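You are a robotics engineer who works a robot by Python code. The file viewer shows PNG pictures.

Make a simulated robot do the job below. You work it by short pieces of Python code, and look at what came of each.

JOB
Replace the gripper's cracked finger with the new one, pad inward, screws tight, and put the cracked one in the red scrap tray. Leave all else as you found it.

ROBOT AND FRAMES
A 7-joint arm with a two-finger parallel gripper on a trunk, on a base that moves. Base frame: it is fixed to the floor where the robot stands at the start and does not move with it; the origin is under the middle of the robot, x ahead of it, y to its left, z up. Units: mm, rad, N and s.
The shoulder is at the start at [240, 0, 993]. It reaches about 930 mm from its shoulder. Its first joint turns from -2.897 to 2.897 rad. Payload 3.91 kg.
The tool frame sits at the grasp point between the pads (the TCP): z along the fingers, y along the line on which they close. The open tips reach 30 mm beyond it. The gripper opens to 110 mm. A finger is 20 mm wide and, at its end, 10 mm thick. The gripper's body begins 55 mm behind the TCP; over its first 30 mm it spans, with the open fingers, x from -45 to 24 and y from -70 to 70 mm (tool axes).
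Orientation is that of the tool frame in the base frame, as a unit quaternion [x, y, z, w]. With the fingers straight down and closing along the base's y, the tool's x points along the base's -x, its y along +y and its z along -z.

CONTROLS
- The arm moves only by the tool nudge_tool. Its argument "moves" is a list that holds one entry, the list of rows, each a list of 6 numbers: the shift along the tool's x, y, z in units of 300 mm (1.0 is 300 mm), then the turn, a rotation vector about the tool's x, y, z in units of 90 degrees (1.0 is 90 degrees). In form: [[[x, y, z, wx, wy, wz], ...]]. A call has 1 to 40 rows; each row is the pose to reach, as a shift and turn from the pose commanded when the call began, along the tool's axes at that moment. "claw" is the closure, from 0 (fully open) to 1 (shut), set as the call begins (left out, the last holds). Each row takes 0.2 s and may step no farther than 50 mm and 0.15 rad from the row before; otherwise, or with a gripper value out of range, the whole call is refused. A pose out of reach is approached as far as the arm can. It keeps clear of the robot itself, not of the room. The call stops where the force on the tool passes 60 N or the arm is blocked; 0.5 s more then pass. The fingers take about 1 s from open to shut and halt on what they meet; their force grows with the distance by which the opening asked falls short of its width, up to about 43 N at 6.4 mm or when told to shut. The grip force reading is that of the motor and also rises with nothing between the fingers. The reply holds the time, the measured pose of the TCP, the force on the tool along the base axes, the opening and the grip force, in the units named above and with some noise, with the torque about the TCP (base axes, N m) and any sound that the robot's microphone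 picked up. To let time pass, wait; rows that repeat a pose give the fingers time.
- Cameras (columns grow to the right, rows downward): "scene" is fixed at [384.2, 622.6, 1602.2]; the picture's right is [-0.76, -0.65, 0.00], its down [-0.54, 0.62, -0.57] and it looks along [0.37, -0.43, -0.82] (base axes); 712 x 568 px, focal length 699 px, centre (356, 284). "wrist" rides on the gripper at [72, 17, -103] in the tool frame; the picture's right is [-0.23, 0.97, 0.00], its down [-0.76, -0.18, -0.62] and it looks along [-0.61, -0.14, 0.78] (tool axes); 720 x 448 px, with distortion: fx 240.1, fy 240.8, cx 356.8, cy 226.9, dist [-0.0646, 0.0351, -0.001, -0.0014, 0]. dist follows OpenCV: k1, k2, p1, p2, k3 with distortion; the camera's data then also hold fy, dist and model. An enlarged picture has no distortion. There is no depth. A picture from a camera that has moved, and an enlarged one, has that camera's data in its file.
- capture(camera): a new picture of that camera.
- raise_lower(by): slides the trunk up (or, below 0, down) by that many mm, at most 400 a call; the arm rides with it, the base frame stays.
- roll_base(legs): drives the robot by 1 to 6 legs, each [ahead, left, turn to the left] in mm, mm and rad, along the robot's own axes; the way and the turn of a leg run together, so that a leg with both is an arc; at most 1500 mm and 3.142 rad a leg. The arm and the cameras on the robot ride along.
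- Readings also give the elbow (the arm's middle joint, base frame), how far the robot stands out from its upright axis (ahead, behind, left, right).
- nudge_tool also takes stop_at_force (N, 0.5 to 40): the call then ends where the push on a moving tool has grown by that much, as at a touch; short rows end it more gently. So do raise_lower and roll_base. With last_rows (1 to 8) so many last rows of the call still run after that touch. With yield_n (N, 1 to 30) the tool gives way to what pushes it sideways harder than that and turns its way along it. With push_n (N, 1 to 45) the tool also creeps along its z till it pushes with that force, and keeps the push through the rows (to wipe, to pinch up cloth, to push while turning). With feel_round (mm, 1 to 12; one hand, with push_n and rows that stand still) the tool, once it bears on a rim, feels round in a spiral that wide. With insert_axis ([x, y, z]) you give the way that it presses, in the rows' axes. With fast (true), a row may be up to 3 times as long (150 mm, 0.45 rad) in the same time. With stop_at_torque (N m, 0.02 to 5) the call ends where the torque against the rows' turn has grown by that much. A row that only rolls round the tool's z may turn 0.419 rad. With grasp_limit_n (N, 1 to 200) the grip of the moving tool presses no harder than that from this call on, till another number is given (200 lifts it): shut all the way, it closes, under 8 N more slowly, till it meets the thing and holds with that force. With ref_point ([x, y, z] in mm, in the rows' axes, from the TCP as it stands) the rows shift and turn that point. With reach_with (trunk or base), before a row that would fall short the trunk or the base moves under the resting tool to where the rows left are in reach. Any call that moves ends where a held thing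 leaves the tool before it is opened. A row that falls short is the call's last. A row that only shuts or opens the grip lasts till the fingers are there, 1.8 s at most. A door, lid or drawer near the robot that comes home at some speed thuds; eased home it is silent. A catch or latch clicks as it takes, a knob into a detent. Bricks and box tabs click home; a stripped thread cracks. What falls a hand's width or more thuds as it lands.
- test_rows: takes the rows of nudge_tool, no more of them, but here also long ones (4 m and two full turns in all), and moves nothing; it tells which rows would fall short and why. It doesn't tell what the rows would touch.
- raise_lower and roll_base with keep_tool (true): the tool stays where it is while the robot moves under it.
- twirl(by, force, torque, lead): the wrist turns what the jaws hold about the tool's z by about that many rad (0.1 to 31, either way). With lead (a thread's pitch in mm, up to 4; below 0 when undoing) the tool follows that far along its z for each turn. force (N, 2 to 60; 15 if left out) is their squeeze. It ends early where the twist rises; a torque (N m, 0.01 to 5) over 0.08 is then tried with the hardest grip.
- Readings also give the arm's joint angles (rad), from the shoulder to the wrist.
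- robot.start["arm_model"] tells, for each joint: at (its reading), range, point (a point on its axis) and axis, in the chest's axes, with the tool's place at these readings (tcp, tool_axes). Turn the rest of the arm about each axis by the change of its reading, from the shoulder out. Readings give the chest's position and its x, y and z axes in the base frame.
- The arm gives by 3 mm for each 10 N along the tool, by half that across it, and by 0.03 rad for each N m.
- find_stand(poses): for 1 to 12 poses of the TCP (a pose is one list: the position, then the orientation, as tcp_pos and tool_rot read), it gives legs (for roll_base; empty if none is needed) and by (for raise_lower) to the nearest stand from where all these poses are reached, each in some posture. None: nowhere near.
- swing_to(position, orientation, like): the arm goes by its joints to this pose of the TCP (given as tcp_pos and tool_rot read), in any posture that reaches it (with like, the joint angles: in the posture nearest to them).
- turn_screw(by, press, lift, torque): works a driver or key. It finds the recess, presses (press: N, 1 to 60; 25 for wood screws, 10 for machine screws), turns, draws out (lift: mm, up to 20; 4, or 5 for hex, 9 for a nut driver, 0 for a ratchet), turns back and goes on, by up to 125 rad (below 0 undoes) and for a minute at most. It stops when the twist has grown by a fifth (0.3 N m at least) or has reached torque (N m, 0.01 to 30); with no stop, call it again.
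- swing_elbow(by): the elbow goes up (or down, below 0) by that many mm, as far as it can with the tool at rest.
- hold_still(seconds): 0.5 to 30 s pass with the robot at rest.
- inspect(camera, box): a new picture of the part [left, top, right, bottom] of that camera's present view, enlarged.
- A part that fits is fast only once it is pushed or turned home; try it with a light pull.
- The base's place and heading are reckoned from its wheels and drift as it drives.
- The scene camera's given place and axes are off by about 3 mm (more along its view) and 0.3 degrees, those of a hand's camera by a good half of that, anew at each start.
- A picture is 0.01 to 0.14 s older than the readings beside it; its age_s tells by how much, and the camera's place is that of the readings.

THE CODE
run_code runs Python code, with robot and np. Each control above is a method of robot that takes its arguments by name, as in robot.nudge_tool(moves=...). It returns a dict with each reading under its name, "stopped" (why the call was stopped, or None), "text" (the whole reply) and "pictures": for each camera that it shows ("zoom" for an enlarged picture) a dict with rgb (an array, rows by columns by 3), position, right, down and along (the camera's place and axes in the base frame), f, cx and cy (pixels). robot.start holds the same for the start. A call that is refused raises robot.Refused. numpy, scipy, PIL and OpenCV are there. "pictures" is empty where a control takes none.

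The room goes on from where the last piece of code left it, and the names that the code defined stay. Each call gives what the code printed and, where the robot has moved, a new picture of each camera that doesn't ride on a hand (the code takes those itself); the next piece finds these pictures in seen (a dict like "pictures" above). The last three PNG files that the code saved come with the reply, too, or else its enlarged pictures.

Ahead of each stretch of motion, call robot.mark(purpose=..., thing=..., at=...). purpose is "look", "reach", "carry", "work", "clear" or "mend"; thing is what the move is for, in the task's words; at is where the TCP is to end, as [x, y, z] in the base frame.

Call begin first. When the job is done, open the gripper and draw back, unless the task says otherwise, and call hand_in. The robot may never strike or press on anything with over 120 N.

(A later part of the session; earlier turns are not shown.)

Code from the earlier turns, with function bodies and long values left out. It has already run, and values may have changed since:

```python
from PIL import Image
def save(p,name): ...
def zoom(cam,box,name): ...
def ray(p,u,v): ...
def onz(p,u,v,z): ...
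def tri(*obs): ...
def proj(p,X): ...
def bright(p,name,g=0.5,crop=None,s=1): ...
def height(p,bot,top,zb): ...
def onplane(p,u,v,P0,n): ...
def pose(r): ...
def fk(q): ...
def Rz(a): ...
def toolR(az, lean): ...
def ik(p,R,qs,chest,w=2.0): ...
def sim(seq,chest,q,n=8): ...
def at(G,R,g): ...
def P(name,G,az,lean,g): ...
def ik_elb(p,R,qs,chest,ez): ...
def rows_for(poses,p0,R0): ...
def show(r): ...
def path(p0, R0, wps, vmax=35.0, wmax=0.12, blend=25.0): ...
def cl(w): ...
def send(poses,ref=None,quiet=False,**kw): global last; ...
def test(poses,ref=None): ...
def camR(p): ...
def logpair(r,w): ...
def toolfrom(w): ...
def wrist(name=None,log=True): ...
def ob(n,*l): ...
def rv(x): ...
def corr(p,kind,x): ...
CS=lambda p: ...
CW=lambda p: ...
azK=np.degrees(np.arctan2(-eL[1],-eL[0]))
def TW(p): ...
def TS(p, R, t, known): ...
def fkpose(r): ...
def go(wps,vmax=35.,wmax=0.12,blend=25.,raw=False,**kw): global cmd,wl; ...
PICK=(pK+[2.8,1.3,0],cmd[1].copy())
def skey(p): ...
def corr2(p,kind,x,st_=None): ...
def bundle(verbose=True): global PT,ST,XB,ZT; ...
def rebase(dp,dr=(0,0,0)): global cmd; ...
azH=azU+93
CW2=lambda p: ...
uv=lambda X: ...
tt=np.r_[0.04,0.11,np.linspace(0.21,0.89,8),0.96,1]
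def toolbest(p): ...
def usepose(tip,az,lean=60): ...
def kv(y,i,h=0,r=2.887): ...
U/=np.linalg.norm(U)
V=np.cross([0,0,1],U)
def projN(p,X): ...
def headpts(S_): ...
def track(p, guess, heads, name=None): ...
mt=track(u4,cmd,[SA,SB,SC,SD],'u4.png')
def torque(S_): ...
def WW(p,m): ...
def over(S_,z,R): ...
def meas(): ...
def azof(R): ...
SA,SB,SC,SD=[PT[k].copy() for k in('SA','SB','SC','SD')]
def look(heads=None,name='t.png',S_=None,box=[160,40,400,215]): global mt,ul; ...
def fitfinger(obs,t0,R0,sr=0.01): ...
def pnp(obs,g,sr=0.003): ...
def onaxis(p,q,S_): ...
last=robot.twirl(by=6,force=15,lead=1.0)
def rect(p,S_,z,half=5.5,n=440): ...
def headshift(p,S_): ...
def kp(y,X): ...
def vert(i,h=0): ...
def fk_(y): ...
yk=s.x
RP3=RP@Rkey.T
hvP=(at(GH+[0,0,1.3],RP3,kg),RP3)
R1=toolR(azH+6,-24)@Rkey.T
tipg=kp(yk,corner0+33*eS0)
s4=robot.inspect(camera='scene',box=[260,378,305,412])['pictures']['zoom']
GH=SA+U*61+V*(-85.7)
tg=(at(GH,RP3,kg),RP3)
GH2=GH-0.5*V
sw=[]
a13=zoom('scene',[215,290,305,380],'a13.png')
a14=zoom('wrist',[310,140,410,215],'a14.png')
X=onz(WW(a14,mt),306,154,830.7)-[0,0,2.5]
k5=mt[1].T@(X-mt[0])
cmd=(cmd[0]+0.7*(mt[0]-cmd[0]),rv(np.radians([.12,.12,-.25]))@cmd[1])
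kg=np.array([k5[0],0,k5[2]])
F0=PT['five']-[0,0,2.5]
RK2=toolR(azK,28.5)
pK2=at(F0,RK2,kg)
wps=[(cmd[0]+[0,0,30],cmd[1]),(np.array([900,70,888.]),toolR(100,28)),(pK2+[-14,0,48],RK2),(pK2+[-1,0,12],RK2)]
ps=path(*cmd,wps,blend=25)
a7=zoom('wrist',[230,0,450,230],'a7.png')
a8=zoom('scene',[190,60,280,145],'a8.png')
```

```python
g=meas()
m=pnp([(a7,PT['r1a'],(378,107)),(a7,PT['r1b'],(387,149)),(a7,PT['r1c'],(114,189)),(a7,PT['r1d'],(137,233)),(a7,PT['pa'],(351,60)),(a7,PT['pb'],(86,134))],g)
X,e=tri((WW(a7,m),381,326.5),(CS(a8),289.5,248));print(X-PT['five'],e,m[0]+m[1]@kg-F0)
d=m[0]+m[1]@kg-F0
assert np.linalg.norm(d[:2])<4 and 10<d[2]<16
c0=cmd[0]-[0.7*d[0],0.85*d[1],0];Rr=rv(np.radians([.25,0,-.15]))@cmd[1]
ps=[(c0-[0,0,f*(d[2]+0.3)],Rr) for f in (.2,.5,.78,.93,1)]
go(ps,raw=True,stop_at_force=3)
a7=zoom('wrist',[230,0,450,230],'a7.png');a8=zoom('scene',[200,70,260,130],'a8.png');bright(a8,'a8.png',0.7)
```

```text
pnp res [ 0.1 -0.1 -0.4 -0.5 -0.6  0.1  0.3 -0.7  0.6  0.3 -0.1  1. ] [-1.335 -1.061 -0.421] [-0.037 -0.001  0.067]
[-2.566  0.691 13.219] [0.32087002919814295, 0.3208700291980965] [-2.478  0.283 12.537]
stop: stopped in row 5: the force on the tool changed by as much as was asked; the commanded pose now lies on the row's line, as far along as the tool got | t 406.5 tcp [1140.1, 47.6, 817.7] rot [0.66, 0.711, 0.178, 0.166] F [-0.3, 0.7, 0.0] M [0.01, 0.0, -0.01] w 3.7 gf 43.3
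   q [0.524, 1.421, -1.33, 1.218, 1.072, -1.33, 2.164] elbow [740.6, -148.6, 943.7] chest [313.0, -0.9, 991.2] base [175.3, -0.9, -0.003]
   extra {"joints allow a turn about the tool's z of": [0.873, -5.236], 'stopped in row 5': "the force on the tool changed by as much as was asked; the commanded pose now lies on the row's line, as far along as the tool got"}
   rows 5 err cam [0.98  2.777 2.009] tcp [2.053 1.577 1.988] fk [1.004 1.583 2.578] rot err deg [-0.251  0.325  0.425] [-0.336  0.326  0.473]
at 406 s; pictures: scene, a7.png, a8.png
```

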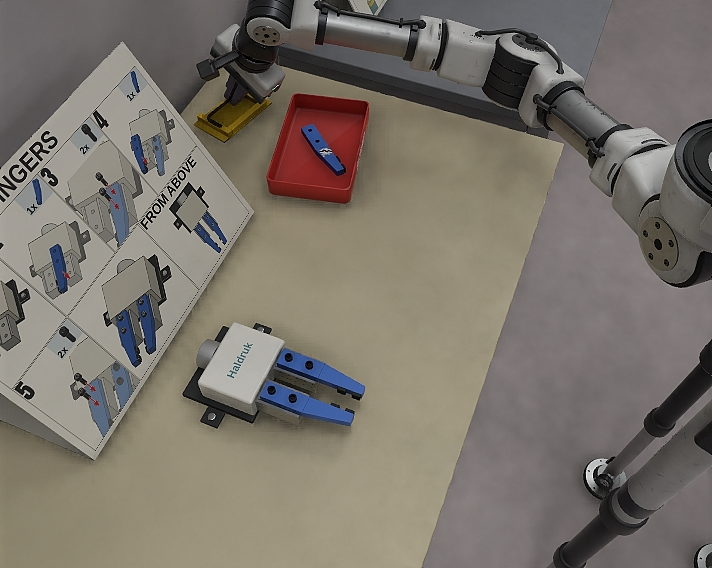

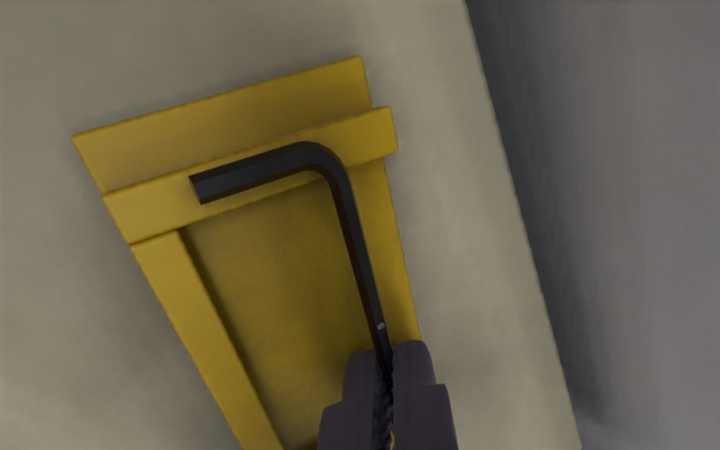

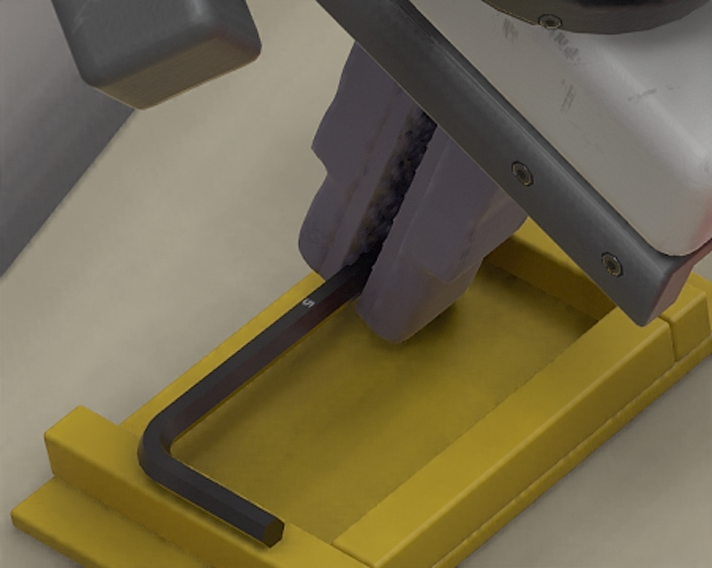

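```python
end=(np.array([900,-60,1000.]),toolR(110,5))
robot.mark(purpose='clear',thing='hex key',at=[float(x) for x in end[0]])
go([cmd]+path(*cmd,[(cmd[0]-45*cmd[1][:,2],cmd[1])],vmax=25),raw=True,claw=cl(13))
go([end],claw=0.0)
zoom('scene',[170,300,390,450],'e1.png');zoom('scene',[180,70,390,215],'e2.png');fz=zoom('scene',[250,335,375,435],'e3.png')
```

```text
stop: None | t 408.4 tcp [1119.9, 45.4, 857.8] rot [0.661, 0.71, 0.179, 0.166] F [0.8, -0.4, -0.3] M [0.0, 0.01, -0.01] w 13.0 gf 0.0
   q [0.567, 1.454, -1.285, 1.319, 1.089, -1.415, 2.197] elbow [732.8, -164.7, 959.2] chest [313.0, -0.9, 991.2] base [175.3, -0.9, -0.003]
   extra {"joints allow a turn about the tool's z of": [0.873, -5.236]}
   rows 5 err cam [ 0.79  -0.129 -0.098] tcp [ 1.525 -1.25   0.42 ] fk [ 0.678 -1.471  1.93 ] rot err deg [ 0.05   0.044 -0.013] [ 0.079 -0.074 -0.114]
stop: None | t 411.0 tcp [898.8, -59.6, 999.4] rot [0.574, 0.817, 0.037, 0.029] F [0.0, -0.3, -0.6] M [0.03, -0.06, 0.01] w 110.3 gf 0.0
   q [1.045, 1.82, -1.222, 1.74, 1.843, -1.778, 2.0] elbow [617.6, -279.2, 1089.9] chest [312.7, -0.8, 989.8] base [175.3, -0.9, -0.003]
   extra {"joints allow a turn about the tool's z of": [1.047, -5.061]}
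   rows 11 err cam [-2.167  0.587 -0.709] tcp [-1.2  0.4 -0.6] fk [-1.402  0.641 -0.713] rot err deg [-0.038 -0.383 -0.147] [-0.134 -0.457 -0.194]
at 411 s; pictures: scene, e1.png, e2.png, e3.png
```

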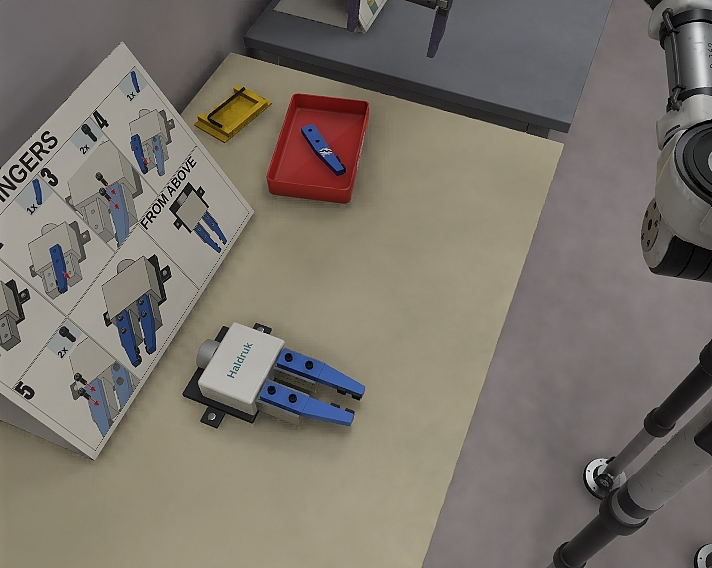

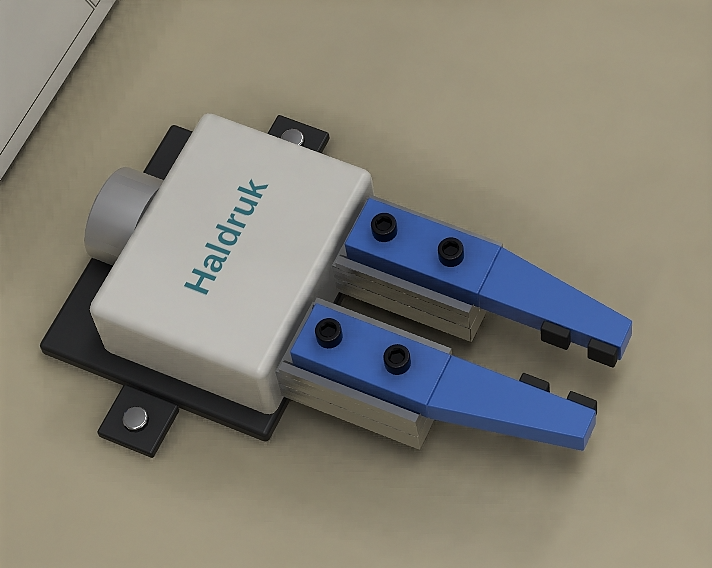

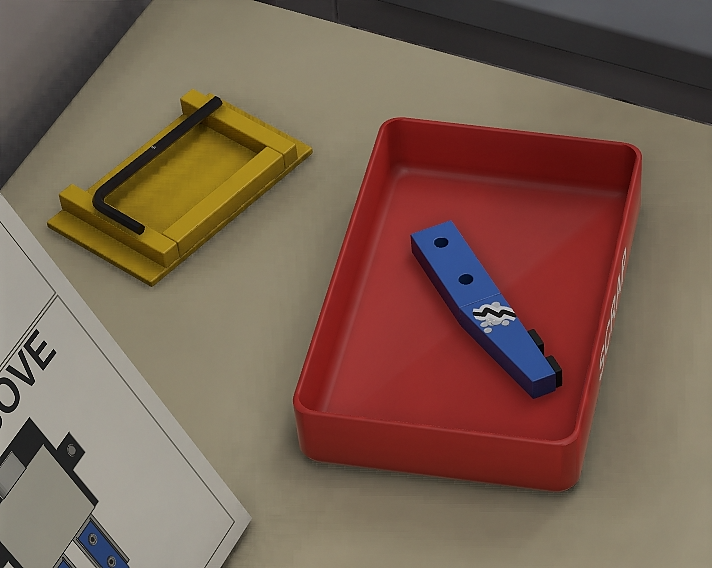

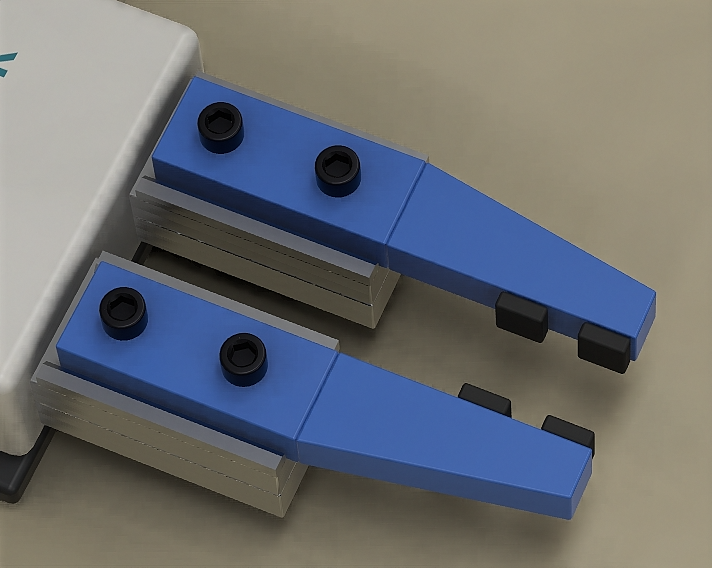

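Request:
hand_in()

```text
Handed in.
```

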